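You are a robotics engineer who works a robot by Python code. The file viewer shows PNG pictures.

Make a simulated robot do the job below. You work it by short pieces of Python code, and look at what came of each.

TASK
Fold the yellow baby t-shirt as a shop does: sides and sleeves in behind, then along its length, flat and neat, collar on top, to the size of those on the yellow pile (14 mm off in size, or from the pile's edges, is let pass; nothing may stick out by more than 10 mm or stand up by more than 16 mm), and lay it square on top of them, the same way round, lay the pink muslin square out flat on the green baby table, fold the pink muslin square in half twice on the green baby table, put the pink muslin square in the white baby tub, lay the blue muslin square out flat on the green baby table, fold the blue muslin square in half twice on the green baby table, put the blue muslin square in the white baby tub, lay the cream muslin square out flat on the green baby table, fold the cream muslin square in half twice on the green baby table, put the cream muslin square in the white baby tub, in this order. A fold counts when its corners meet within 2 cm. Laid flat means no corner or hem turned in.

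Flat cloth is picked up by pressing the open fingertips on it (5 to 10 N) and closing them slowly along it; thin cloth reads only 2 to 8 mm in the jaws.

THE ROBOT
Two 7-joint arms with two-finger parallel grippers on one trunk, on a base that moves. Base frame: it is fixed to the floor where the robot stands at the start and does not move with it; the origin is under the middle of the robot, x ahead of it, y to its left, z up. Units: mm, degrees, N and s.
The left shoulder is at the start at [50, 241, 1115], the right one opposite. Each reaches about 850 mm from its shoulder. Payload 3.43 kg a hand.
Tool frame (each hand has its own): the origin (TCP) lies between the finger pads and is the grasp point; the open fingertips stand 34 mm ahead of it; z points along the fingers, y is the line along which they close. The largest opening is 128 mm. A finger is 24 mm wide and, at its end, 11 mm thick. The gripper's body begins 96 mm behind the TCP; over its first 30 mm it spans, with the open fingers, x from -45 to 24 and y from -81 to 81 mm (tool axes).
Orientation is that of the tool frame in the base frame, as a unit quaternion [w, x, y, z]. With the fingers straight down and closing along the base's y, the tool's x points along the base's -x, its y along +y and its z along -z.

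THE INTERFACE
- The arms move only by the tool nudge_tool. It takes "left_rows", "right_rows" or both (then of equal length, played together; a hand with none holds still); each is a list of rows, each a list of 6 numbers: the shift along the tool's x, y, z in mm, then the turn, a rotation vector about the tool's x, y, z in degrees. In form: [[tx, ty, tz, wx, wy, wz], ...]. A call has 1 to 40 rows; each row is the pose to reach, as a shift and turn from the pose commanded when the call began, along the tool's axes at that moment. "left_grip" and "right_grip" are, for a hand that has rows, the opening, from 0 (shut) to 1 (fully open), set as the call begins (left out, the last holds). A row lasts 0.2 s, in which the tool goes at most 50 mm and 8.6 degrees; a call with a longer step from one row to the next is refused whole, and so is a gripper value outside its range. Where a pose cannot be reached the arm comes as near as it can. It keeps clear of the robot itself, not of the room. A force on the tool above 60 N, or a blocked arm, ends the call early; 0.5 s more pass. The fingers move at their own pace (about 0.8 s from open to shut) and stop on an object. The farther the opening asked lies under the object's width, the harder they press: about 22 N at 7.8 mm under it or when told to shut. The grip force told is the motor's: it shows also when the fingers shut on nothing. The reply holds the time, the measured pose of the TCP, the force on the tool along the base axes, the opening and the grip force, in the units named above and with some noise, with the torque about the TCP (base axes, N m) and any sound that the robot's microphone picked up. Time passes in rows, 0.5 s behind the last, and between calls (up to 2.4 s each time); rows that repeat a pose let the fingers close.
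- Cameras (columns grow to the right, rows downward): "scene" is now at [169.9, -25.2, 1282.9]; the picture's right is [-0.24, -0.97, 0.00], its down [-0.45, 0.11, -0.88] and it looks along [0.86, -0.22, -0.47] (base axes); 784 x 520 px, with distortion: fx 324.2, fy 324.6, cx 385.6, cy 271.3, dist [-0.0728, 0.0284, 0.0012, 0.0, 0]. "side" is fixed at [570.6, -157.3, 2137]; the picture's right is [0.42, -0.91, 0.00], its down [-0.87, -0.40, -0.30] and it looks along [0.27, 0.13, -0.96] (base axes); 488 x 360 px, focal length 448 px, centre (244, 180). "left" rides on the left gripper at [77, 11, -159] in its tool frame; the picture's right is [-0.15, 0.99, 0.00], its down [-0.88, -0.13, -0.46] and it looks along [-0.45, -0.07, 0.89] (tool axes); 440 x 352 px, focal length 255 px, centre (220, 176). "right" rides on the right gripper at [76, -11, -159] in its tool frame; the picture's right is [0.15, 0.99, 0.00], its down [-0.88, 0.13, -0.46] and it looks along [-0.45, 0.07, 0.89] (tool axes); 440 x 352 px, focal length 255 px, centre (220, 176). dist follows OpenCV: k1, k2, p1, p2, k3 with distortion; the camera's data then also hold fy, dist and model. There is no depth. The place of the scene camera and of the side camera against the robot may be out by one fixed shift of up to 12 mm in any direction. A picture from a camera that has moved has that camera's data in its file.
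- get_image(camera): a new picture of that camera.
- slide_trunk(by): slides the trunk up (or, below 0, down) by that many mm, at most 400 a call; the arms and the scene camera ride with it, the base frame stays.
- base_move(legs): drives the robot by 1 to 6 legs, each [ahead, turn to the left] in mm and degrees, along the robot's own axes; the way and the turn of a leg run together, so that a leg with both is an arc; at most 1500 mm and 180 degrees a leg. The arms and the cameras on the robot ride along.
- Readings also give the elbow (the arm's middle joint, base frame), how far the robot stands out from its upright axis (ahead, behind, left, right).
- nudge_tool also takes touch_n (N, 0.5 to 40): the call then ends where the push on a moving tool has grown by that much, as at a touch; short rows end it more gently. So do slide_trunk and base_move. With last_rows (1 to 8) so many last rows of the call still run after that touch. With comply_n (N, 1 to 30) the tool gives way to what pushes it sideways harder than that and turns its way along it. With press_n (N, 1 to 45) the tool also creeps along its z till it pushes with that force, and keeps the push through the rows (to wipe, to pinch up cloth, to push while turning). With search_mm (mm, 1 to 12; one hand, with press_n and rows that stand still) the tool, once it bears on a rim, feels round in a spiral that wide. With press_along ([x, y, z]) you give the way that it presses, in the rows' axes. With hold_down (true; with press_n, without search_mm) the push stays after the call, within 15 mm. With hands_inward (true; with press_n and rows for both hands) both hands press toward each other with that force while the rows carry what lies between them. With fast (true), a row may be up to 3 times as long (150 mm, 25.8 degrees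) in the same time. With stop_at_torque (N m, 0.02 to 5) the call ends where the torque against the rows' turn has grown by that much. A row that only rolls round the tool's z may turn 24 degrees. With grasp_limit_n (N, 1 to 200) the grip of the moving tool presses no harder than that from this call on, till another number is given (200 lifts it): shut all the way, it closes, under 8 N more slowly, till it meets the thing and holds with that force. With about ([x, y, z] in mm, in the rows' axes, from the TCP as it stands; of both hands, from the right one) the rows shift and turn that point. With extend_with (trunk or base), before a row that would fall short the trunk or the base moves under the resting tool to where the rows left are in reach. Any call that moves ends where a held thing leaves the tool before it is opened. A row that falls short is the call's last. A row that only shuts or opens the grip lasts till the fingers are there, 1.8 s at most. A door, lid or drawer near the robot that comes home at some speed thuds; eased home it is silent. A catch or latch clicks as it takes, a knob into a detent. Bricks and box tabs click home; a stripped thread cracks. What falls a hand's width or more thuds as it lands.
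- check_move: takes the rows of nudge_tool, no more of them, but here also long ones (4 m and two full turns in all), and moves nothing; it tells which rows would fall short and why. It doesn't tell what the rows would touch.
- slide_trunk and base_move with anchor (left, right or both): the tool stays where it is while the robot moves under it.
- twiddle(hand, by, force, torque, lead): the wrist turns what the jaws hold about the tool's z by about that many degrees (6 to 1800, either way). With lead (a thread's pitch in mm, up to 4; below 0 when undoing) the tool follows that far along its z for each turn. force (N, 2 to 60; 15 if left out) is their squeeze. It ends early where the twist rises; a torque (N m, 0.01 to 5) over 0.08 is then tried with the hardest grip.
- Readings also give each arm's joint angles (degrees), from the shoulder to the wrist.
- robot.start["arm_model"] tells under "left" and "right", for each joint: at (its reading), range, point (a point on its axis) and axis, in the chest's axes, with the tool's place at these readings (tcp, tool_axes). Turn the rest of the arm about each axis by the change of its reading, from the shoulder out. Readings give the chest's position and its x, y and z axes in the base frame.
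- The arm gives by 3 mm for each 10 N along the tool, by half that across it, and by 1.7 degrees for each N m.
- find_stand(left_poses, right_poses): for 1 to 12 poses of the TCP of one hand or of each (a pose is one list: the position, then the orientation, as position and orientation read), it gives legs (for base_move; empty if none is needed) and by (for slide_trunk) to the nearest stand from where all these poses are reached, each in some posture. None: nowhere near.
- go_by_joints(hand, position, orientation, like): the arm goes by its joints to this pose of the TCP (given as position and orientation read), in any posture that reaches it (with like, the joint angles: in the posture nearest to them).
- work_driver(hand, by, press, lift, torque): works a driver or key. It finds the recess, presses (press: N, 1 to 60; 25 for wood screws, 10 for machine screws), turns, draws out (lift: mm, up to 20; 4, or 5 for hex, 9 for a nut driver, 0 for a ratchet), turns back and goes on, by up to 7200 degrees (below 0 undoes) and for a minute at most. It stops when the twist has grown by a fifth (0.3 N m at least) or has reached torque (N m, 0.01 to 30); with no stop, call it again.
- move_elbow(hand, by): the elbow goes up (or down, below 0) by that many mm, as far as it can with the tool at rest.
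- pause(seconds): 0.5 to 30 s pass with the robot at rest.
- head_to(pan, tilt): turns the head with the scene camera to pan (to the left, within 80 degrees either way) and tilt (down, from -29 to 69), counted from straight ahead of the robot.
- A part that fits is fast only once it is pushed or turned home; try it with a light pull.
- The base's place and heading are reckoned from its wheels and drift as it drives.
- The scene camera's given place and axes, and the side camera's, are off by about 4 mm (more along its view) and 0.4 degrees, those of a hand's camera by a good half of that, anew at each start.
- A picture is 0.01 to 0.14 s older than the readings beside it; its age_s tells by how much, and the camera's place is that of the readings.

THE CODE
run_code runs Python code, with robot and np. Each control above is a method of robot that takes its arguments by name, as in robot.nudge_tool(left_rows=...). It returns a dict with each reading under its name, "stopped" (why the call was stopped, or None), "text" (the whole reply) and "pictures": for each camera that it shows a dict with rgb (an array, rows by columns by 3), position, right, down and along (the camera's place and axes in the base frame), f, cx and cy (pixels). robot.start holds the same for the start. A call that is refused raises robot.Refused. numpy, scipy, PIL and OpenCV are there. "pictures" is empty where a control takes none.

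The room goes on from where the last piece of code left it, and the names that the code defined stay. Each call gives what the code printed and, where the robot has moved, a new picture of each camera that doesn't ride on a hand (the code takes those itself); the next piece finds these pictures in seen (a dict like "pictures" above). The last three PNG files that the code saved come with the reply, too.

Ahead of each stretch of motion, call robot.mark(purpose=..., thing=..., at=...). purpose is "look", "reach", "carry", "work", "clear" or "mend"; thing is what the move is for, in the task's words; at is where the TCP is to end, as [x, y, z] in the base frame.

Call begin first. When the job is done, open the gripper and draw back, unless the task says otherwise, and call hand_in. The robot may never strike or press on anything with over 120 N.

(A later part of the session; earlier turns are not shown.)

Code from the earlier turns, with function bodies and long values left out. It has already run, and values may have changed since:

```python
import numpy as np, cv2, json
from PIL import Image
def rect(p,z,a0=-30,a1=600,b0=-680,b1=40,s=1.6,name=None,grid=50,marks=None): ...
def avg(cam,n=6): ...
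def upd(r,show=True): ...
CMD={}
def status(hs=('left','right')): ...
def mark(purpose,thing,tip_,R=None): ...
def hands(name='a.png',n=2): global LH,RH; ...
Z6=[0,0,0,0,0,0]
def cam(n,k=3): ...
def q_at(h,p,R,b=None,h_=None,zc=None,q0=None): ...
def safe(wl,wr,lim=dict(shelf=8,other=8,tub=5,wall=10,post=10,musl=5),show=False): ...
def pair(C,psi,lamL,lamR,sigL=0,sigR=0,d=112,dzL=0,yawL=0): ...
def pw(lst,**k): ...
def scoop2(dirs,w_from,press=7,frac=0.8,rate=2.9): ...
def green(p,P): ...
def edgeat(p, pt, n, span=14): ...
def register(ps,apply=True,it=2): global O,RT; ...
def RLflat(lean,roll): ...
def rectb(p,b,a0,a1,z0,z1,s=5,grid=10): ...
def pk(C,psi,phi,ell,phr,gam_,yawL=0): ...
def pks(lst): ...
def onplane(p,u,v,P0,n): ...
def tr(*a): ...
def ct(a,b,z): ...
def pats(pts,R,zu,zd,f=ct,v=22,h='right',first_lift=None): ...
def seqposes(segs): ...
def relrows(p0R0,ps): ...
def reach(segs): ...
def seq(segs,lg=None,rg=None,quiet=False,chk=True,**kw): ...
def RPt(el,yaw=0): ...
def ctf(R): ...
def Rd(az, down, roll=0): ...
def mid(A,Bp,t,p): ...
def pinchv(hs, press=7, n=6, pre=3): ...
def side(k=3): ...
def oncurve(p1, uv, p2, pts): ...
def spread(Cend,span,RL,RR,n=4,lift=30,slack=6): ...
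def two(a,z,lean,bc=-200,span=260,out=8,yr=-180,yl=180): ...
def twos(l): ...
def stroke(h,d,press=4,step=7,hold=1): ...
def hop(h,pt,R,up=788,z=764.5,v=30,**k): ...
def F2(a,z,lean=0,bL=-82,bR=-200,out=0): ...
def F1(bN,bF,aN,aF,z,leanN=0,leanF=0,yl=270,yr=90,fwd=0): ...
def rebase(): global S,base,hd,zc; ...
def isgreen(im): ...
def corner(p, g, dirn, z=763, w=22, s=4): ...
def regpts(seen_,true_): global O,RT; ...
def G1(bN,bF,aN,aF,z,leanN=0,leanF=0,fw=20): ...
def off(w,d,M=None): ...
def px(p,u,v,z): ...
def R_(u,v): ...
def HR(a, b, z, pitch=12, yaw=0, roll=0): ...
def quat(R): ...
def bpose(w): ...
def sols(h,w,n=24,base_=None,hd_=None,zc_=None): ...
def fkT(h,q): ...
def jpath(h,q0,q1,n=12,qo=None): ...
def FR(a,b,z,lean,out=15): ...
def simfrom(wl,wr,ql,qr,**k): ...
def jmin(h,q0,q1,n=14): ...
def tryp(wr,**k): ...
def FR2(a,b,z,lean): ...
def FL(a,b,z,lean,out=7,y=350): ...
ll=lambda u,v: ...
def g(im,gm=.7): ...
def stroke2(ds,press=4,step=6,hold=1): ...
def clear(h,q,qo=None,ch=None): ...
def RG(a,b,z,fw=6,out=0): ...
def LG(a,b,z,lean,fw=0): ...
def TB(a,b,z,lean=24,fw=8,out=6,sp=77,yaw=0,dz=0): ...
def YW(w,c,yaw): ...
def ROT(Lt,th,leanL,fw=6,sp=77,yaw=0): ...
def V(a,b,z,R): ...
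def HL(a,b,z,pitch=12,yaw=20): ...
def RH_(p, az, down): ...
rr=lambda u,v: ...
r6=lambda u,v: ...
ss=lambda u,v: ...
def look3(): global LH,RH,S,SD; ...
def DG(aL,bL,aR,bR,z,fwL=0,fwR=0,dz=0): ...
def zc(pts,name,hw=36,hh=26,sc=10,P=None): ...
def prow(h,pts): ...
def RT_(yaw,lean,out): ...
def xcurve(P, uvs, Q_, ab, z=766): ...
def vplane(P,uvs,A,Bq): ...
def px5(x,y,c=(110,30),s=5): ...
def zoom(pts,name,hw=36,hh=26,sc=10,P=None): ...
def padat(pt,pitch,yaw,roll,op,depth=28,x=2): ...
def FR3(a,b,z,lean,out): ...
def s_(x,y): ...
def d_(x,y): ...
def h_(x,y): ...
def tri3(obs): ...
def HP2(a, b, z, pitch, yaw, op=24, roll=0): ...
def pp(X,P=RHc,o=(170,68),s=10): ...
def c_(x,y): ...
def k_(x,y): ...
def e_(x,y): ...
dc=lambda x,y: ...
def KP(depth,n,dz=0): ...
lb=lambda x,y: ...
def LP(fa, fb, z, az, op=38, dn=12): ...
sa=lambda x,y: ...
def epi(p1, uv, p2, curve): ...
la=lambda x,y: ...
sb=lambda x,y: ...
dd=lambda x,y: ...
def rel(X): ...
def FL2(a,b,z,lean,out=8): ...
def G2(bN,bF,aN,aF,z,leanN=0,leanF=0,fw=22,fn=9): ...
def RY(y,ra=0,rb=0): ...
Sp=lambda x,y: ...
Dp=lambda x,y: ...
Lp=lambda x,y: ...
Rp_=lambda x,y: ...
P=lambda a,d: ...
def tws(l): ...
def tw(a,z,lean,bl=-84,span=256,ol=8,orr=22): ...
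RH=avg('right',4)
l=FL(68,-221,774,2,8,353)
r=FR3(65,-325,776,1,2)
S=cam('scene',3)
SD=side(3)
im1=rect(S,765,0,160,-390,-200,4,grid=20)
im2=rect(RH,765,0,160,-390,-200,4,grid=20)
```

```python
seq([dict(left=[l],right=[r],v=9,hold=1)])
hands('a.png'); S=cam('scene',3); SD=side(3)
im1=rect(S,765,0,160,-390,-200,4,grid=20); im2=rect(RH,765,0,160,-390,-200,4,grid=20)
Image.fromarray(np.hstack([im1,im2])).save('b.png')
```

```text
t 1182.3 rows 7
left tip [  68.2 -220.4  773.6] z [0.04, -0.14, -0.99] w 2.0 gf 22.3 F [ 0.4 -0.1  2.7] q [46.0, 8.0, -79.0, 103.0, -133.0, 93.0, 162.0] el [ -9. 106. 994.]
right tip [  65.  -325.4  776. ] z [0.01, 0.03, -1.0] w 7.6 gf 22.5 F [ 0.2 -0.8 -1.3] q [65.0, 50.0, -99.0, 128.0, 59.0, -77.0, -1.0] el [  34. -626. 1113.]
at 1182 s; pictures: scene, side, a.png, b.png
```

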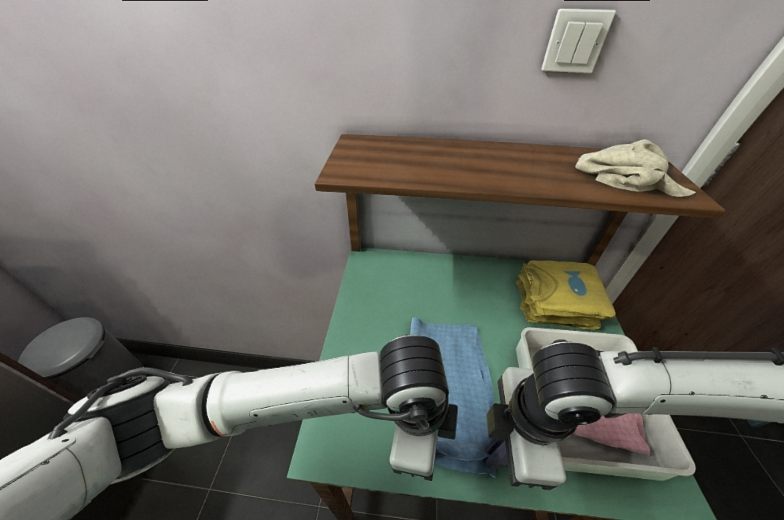

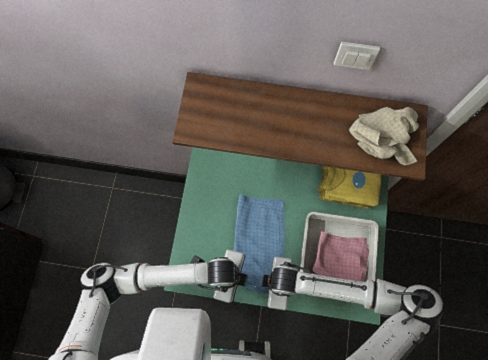

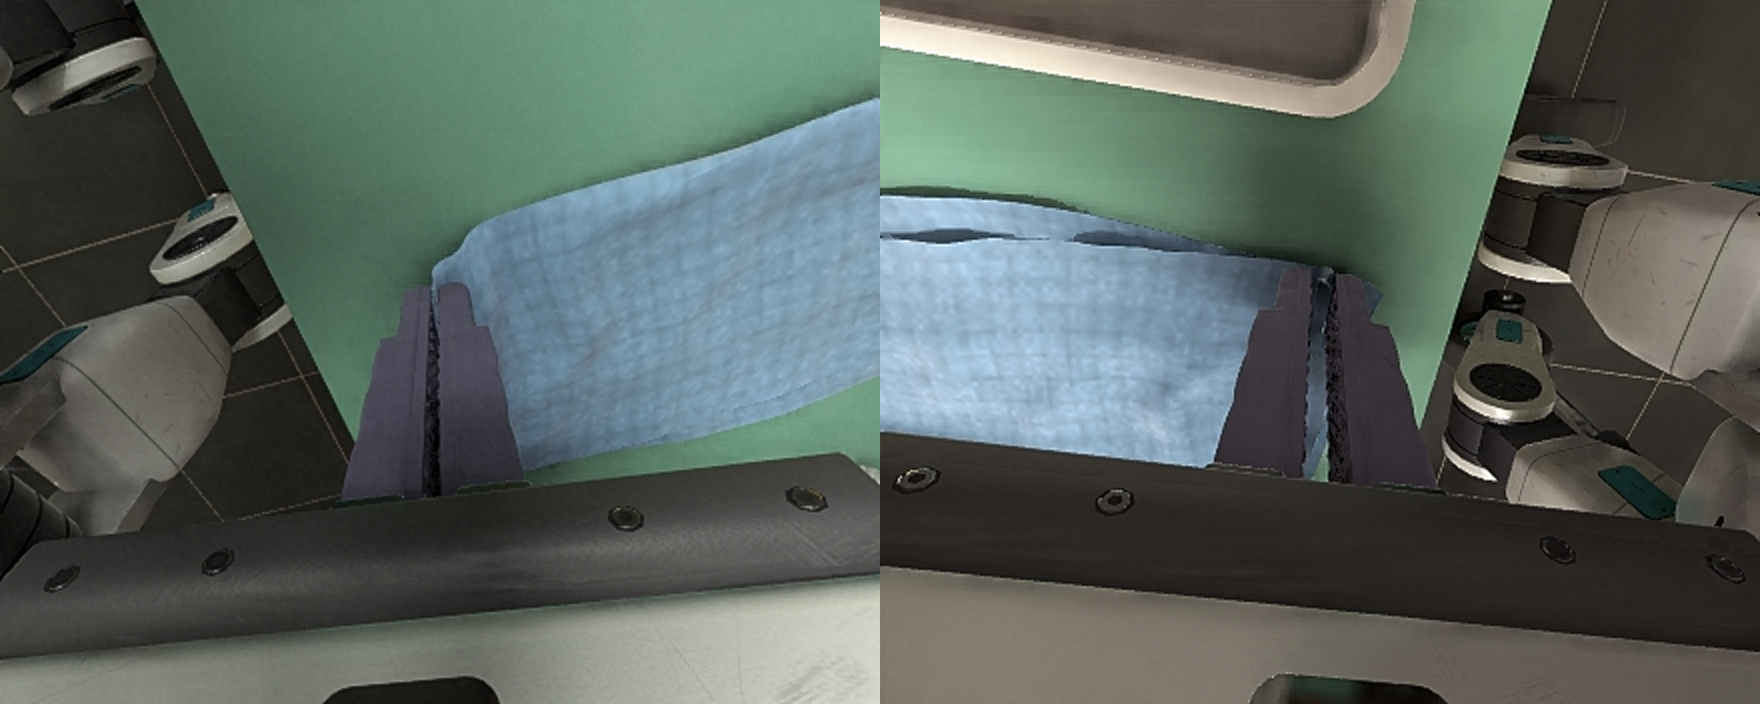

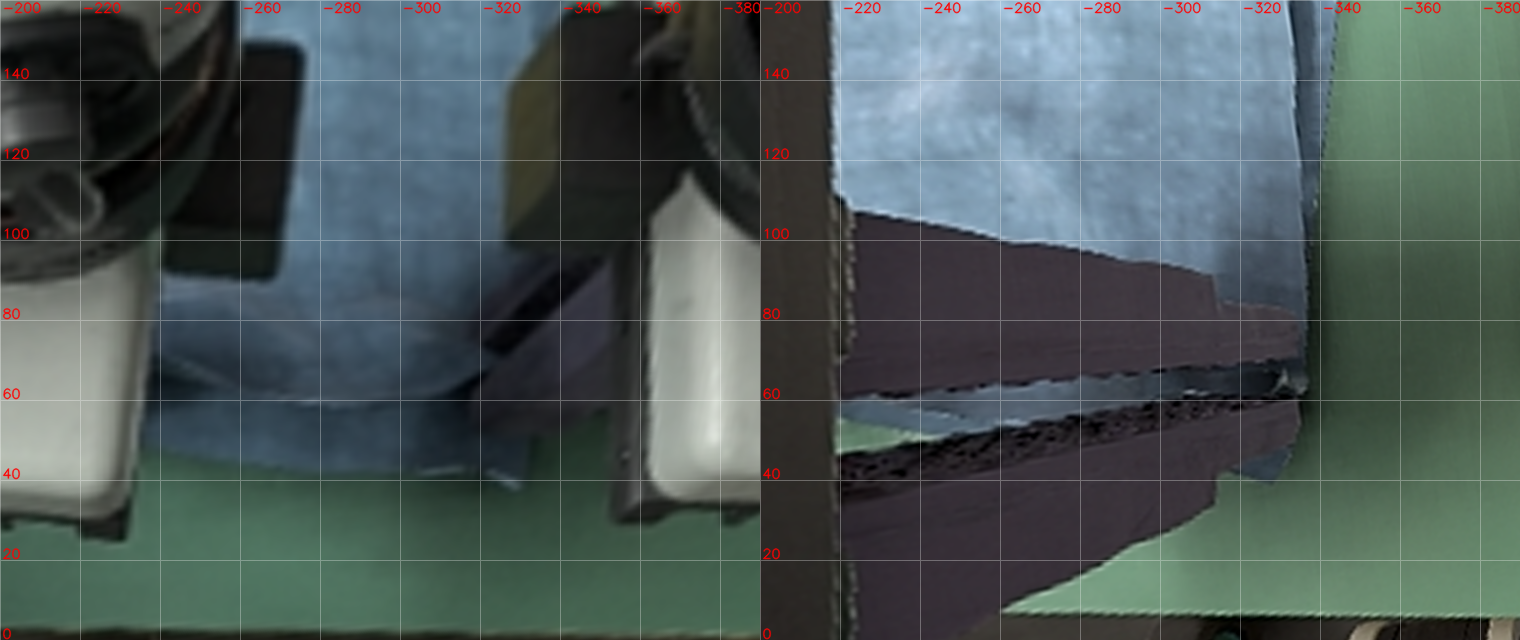

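```python
r=FR3(60,-319.5,774,0,1)
seq([dict(right=[r],v=6)],quiet=True)
r=FR3(48,-319.5,774,0,1)
seq([dict(right=[r],v=5,hold=1)],rg=44)
hands('a.png'); S=cam('scene',3); SD=side(3)
im1=rect(S,765,0,160,-390,-200,4,grid=20); im2=rect(RH,765,0,160,-390,-200,4,grid=20)
Image.fromarray(np.hstack([im1,im2])).save('b.png')
```

```text
t 1184.4 rows 6
right tip [  48.8 -319.9  774. ] z [0.0, 0.02, -1.0] w 43.6 gf 0.2 F [-0.5  0.2  0.7] q [64.0, 48.0, -99.0, 130.0, 58.0, -79.0, 2.0] el [  38. -618. 1107.]
at 1184 s; pictures: scene, side, a.png, b.png
```

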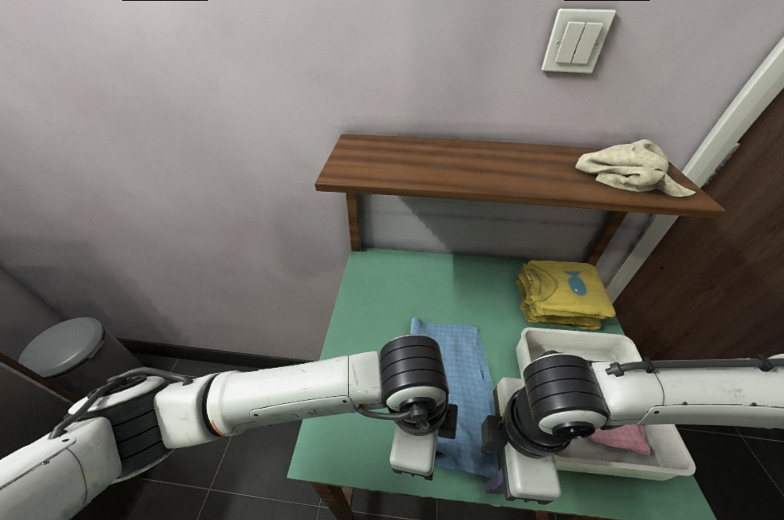

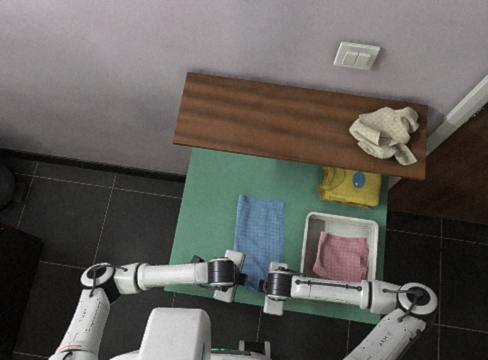

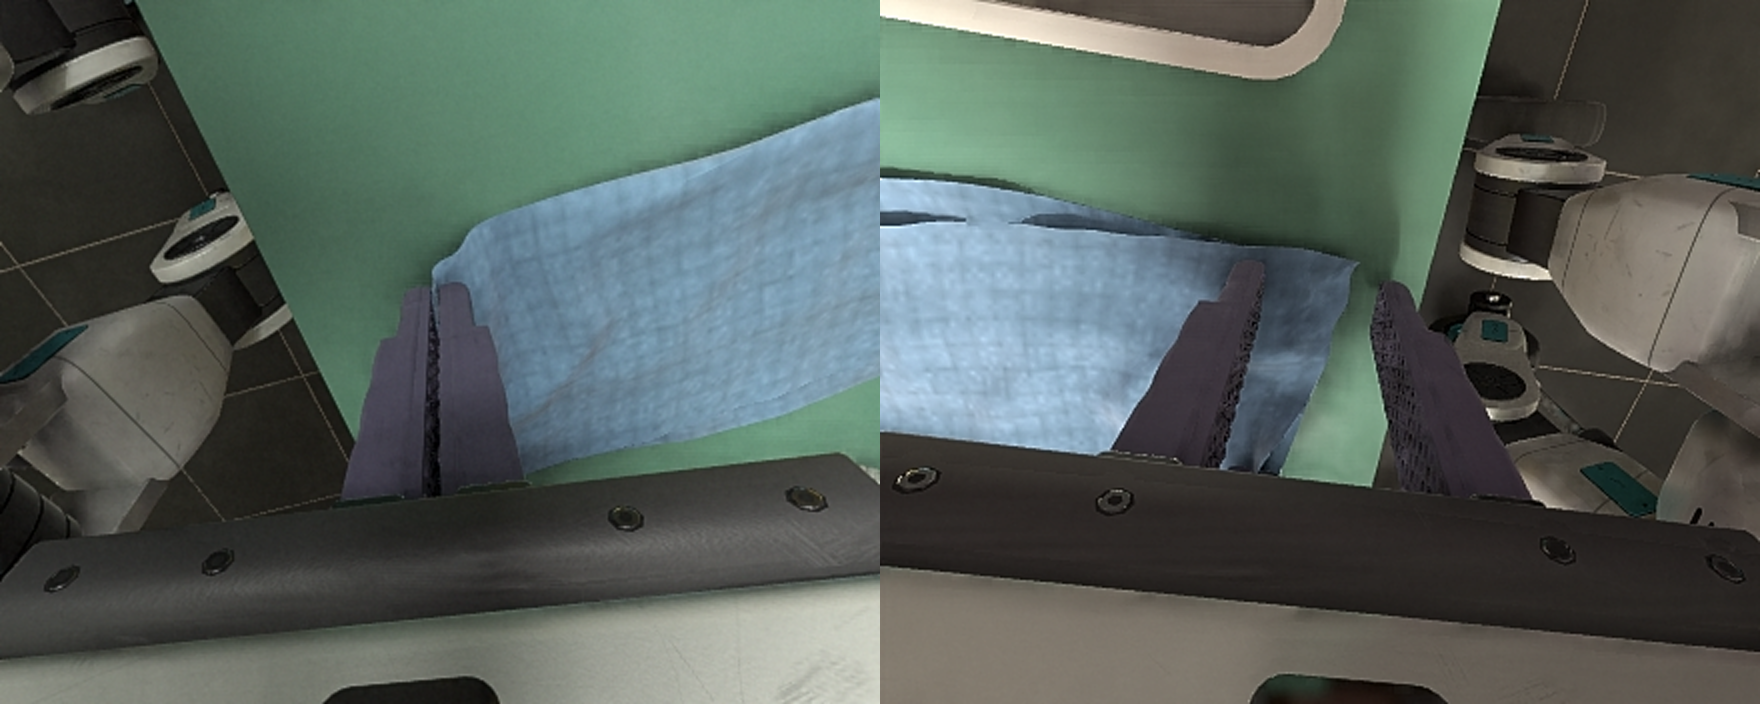

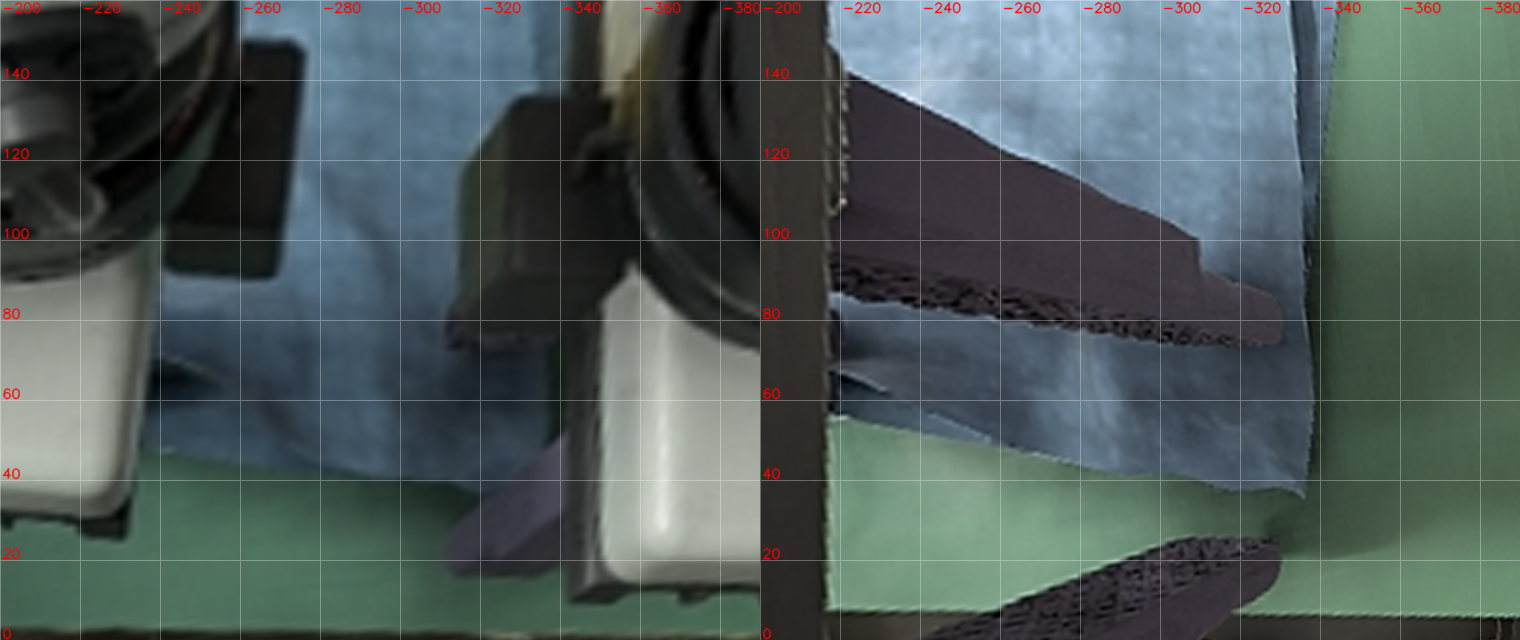

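```python
r=FR3(50.5,-319.5,764.5,0.6,0.5)
mark('reach','blue muslin square',r[0],r[1])
seq([dict(right=[r],v=6)],quiet=True)
upd(robot.nudge_tool(right_rows=[Z6]*3,press_n=7)); CMD['right']=None; status(['right'])
scoop2({'right':(1,0,0)},44)
hands('a.png'); S=cam('scene',3)
im1=rect(S,765,0,160,-390,-200,4,grid=20); im2=rect(RH,765,0,160,-390,-200,4,grid=20)
Image.fromarray(np.hstack([im1,im2])).save('b.png')
```

```text
right tip [  51.1 -319.3  761.4] z [0.01, 0.01, -1.0] w 43.2 gf 0.1 F [-1.6 -2.   8.2] q [63.0, 47.0, -100.0, 128.0, 56.0, -78.0, 2.0] el [  39. -614. 1100.]
took 4.0
right tip [  65.5 -319.4  761.7] z [0.0, 0.0, -1.0] w 7.6 gf 22.1 F [-5.7 -1.   7. ] q [64.0, 47.0, -99.0, 125.0, 58.0, -78.0, -1.0] el [  42. -611. 1103.]
at 1190 s; pictures: scene, side, a.png, b.png
```

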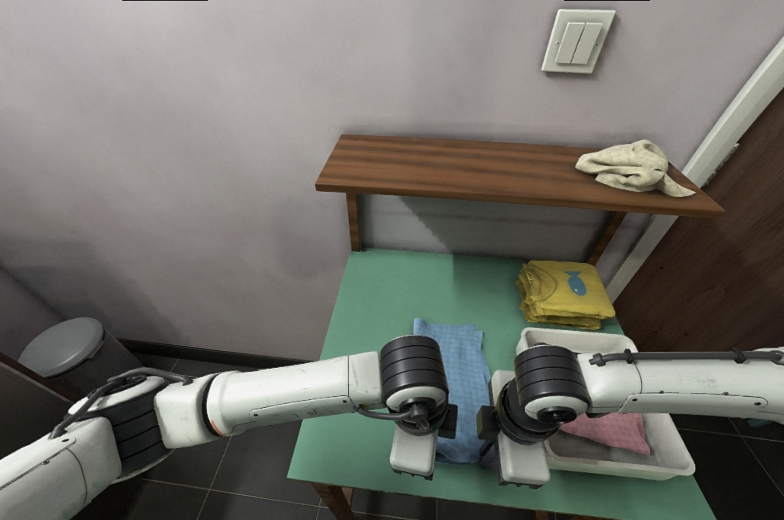

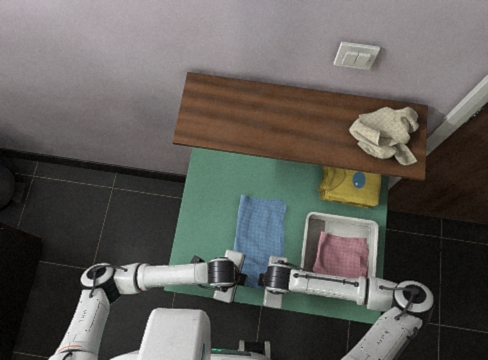

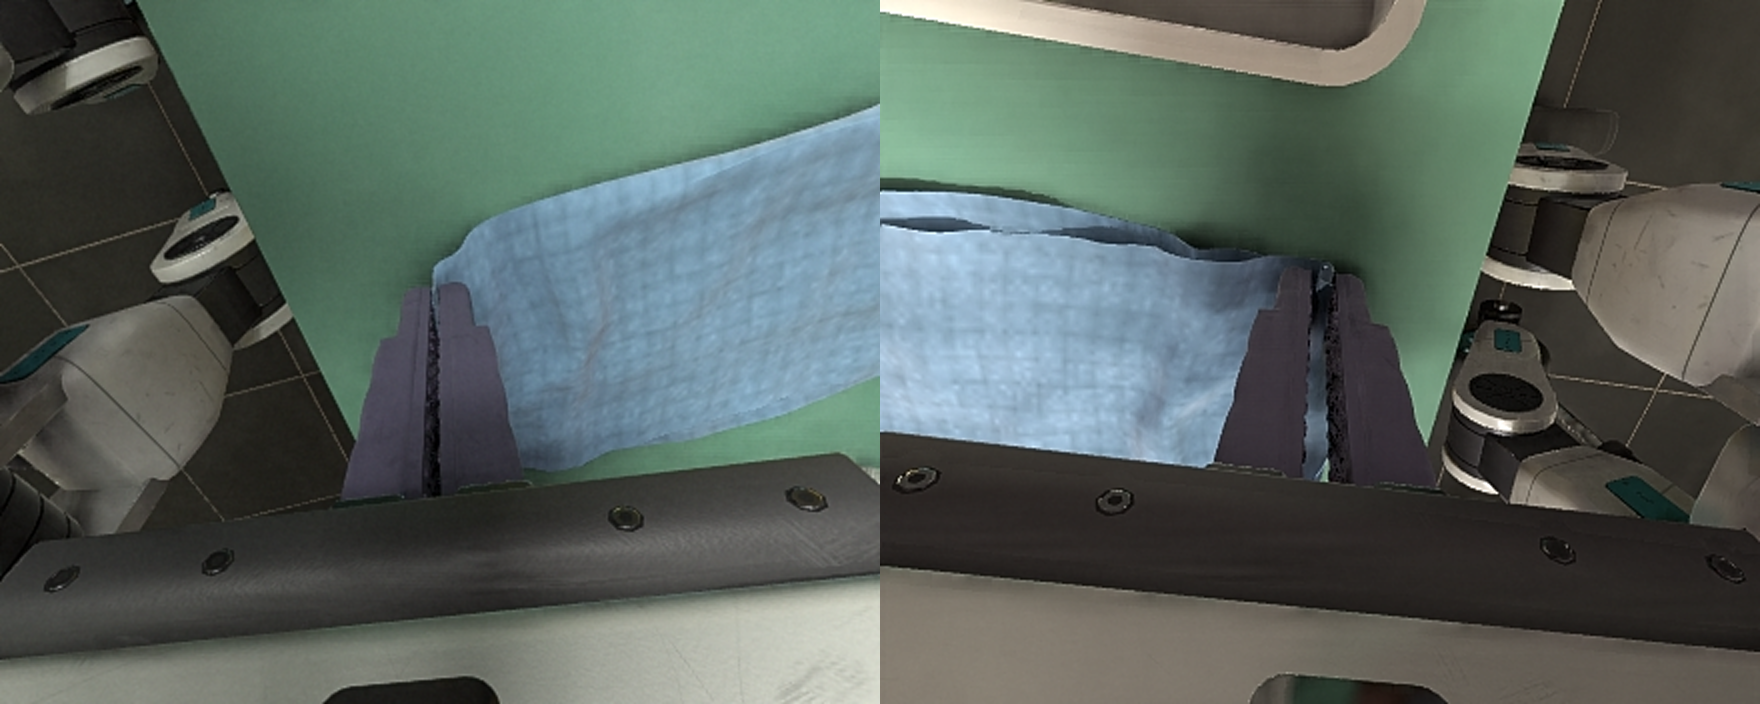

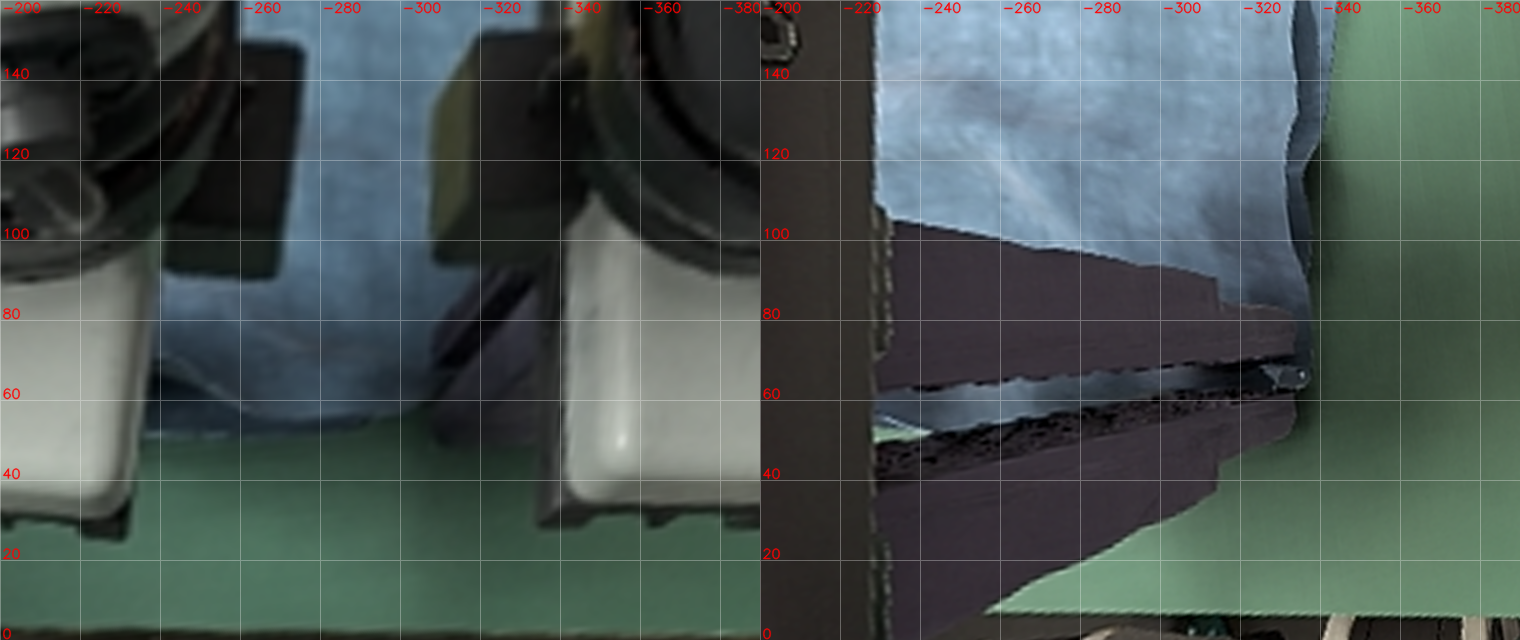

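```python
S=cam('scene',4); SD=side(4); RH=avg('right',4)
im1=rect(S,763,0,360,-400,-160,2.6,grid=20); im2=rect(SD,763,0,360,-400,-160,2.6,grid=20); im3=rect(RH,763,0,360,-400,-160,2.6,grid=20)
Image.fromarray(np.hstack([im1,im2,im3])).save('b.png')
z=RH['rgb'][100:200,130:260].astype(float); z=np.clip((z/255)**0.6*255,0,255).astype(np.uint8)
Image.fromarray(cv2.resize(z,None,fx=9,fy=9,interpolation=cv2.INTER_CUBIC)).save('a.png')
```

```text
at 1190 s; pictures: b.png, a.png
```

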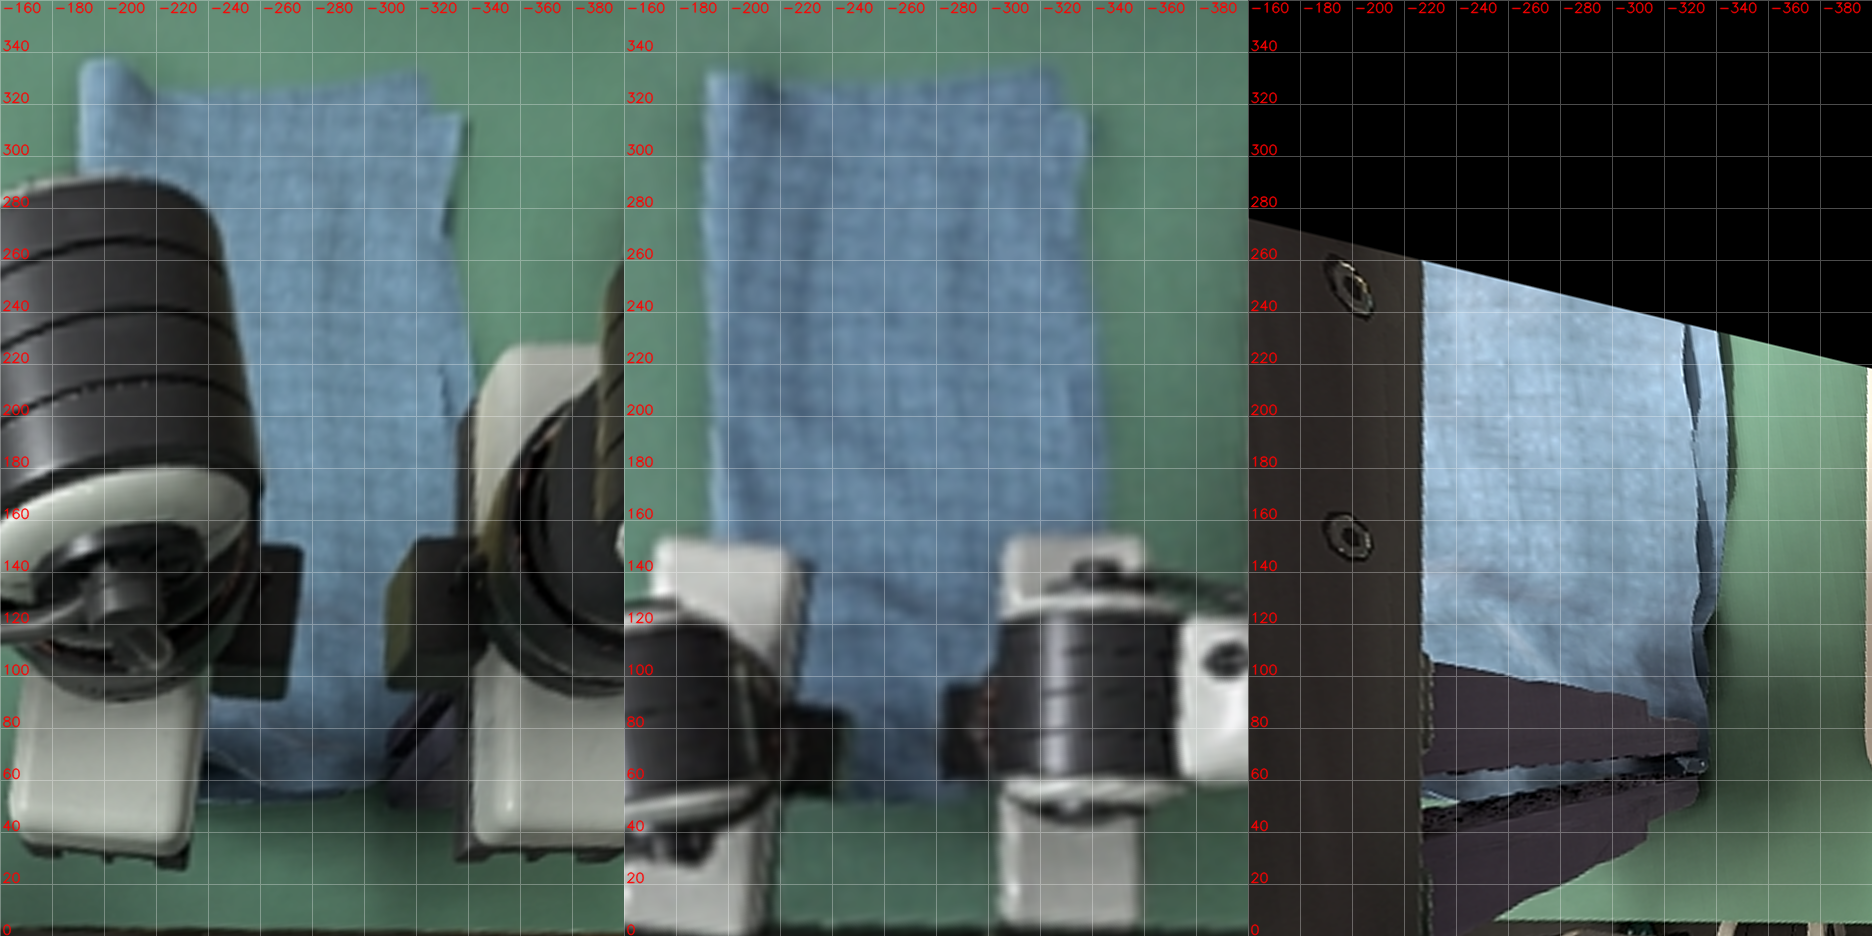

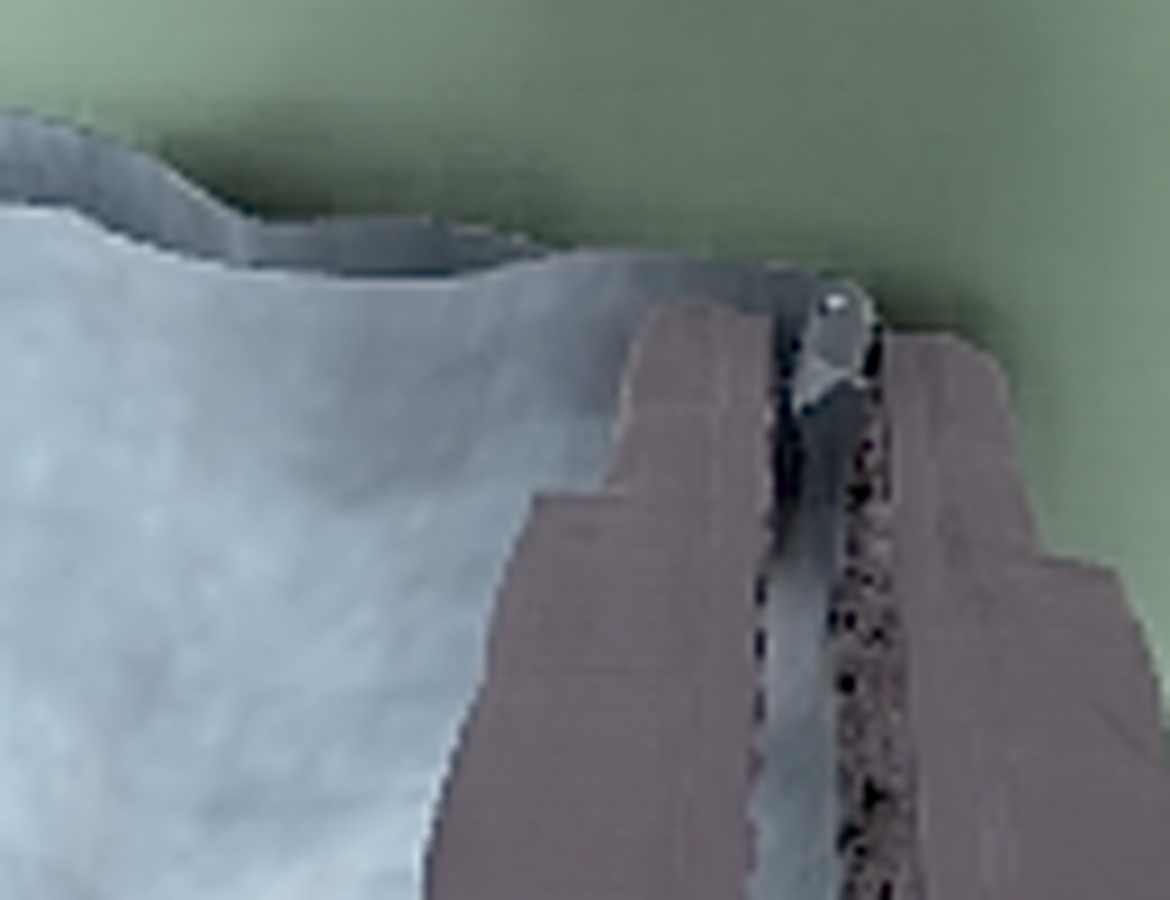

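```python
mark('mend','blue muslin square',(296,-324,772))
seq([dict(right=[FR3(56,-319.5,768,0,1)],v=4,hold=1)],rg=30,quiet=True)
seq([dict(right=[FR3(58,-320,800,0,1),FR3(180,-324,815,4,2),FR3(285,-325,795,8,2),FR3(297,-325,776,8,2)],v=28)],rg=14)
hands('a.png'); S=cam('scene',3); SD=side(3)
im1=rect(S,763,0,360,-400,-160,2.6,grid=20); im2=rect(SD,763,0,360,-400,-160,2.6,grid=20); im3=rect(RH,763,0,360,-400,-160,2.6,grid=20)
Image.fromarray(np.hstack([im1,im2,im3])).save('b.png')
```

```text
t 1195.0 rows 13
right tip [ 296.8 -325.   776.5] z [0.14, 0.04, -0.99] w 13.6 gf 0.0 F [-0.9 -0.7  0.1] q [71.0, 37.0, -91.0, 85.0, 69.0, -70.0, -32.0] el [  81. -564. 1121.]
at 1195 s; pictures: scene, side, a.png, b.png
```

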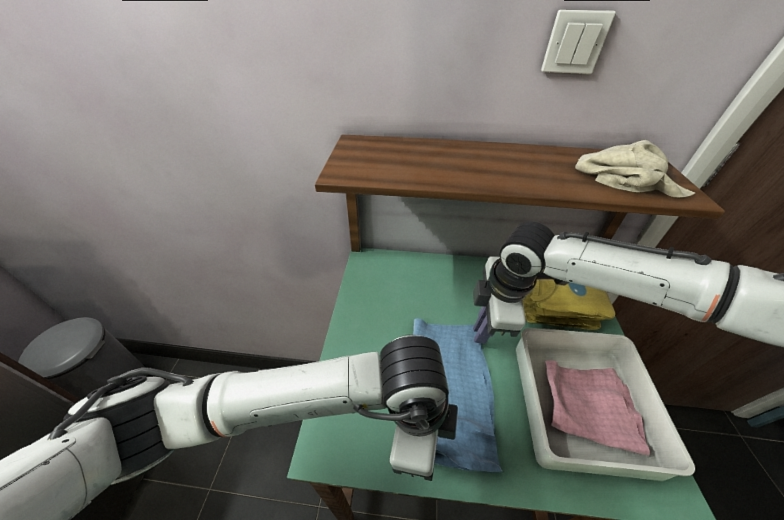

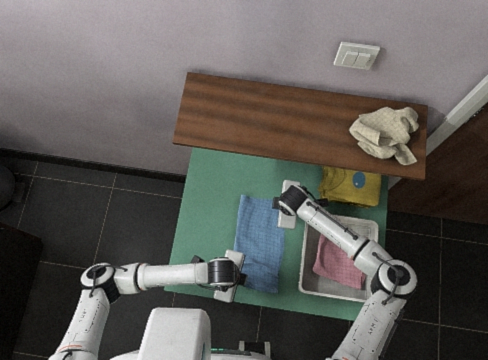

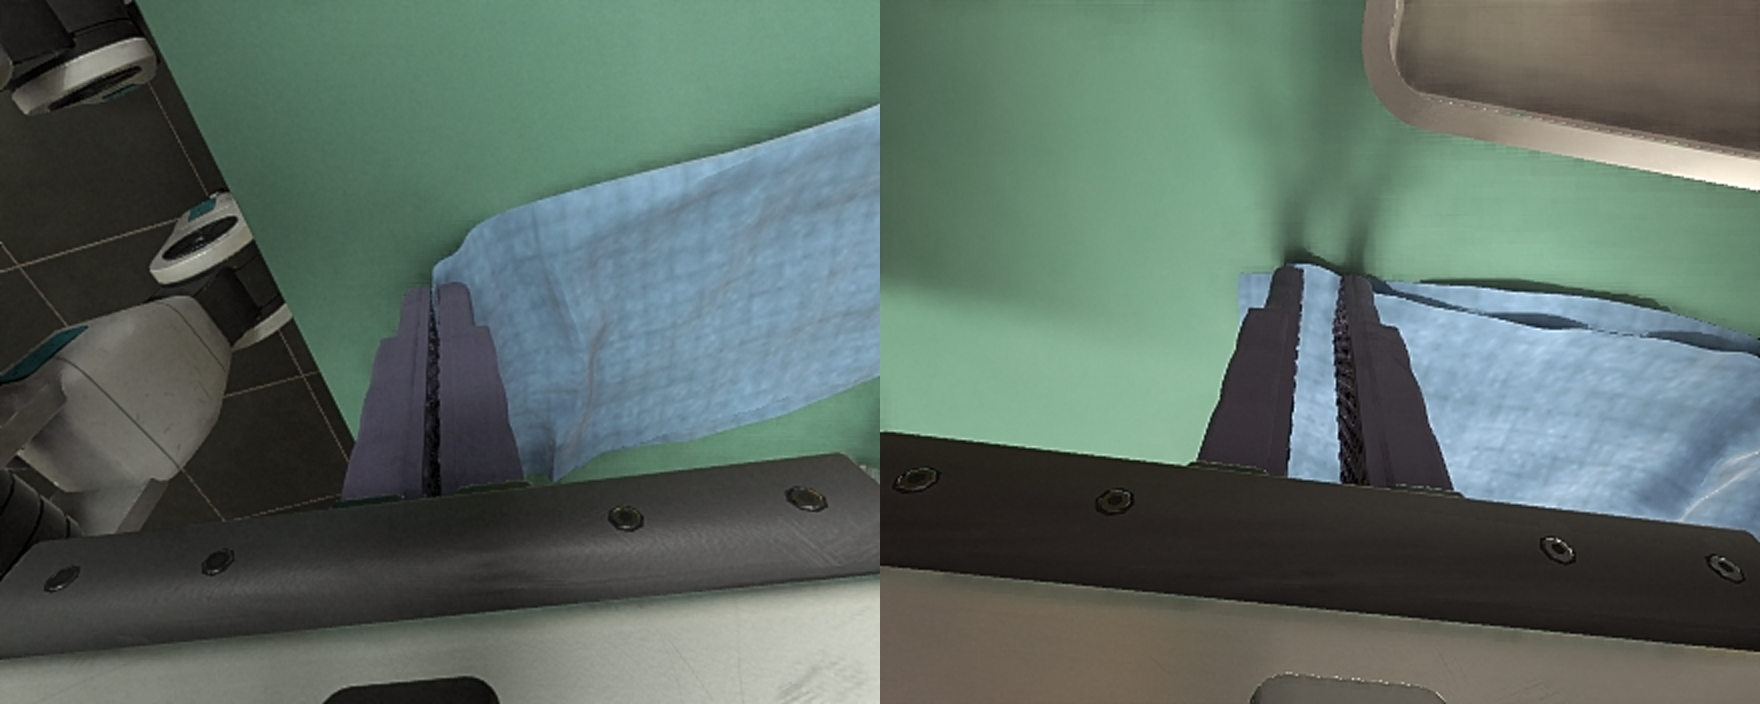

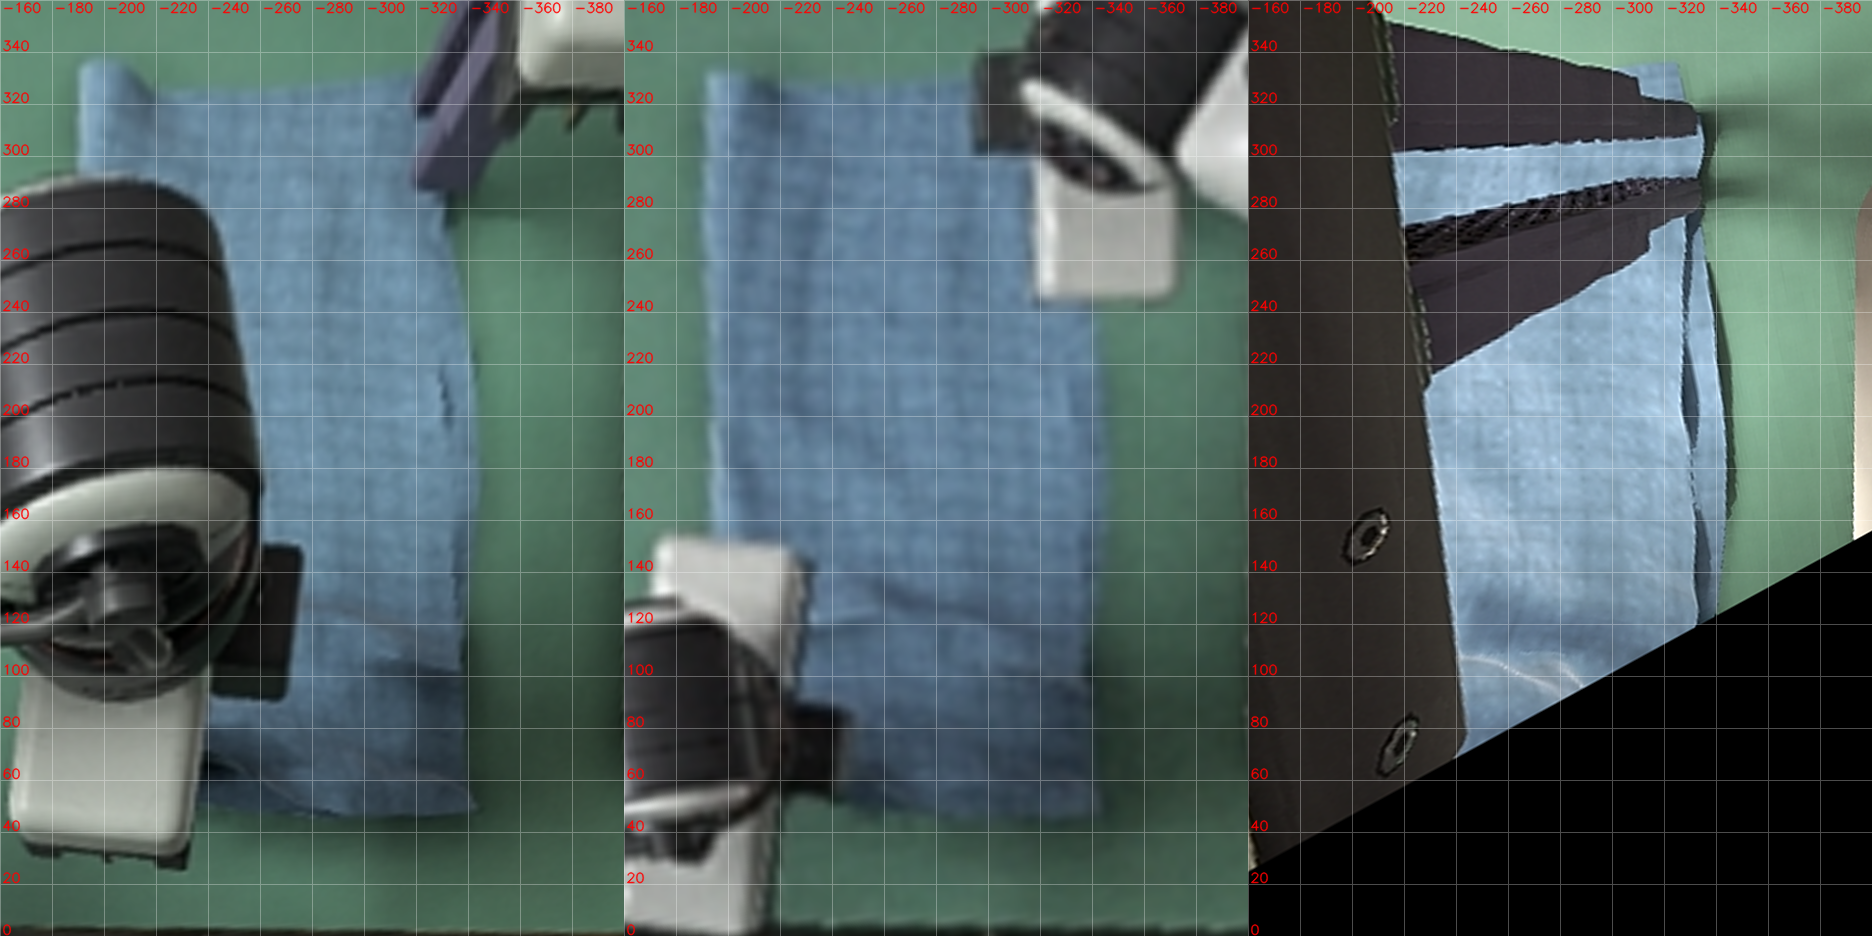

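```python
seq([dict(right=[FR3(298,-317,766.5,7,0)],v=8)],quiet=True)
stroke('right',(15,9),press=4,step=5)
seq([dict(right=[FR3(306,-312,792,7,0)],v=14)],quiet=True)
hands('a.png'); S=cam('scene',3); SD=side(3)
im1=rect(S,763,0,360,-400,-160,2.6,grid=20); im2=rect(SD,763,0,360,-400,-160,2.6,grid=20); im3=rect(RH,763,0,360,-400,-160,2.6,grid=20)
Image.fromarray(np.hstack([im1,im2,im3])).save('b.png')
```

```text
t 1197.8
right tip [ 312.  -309.   763.9] z [0.12, -0.0, -0.99] w 13.8 gf 0.1 F [-1.6 -1.6  2.1] q [70.0, 30.0, -91.0, 76.0, 70.0, -71.0, -34.0] el [  95. -531. 1113.]
at 1199 s; pictures: scene, side, a.png, b.png
```

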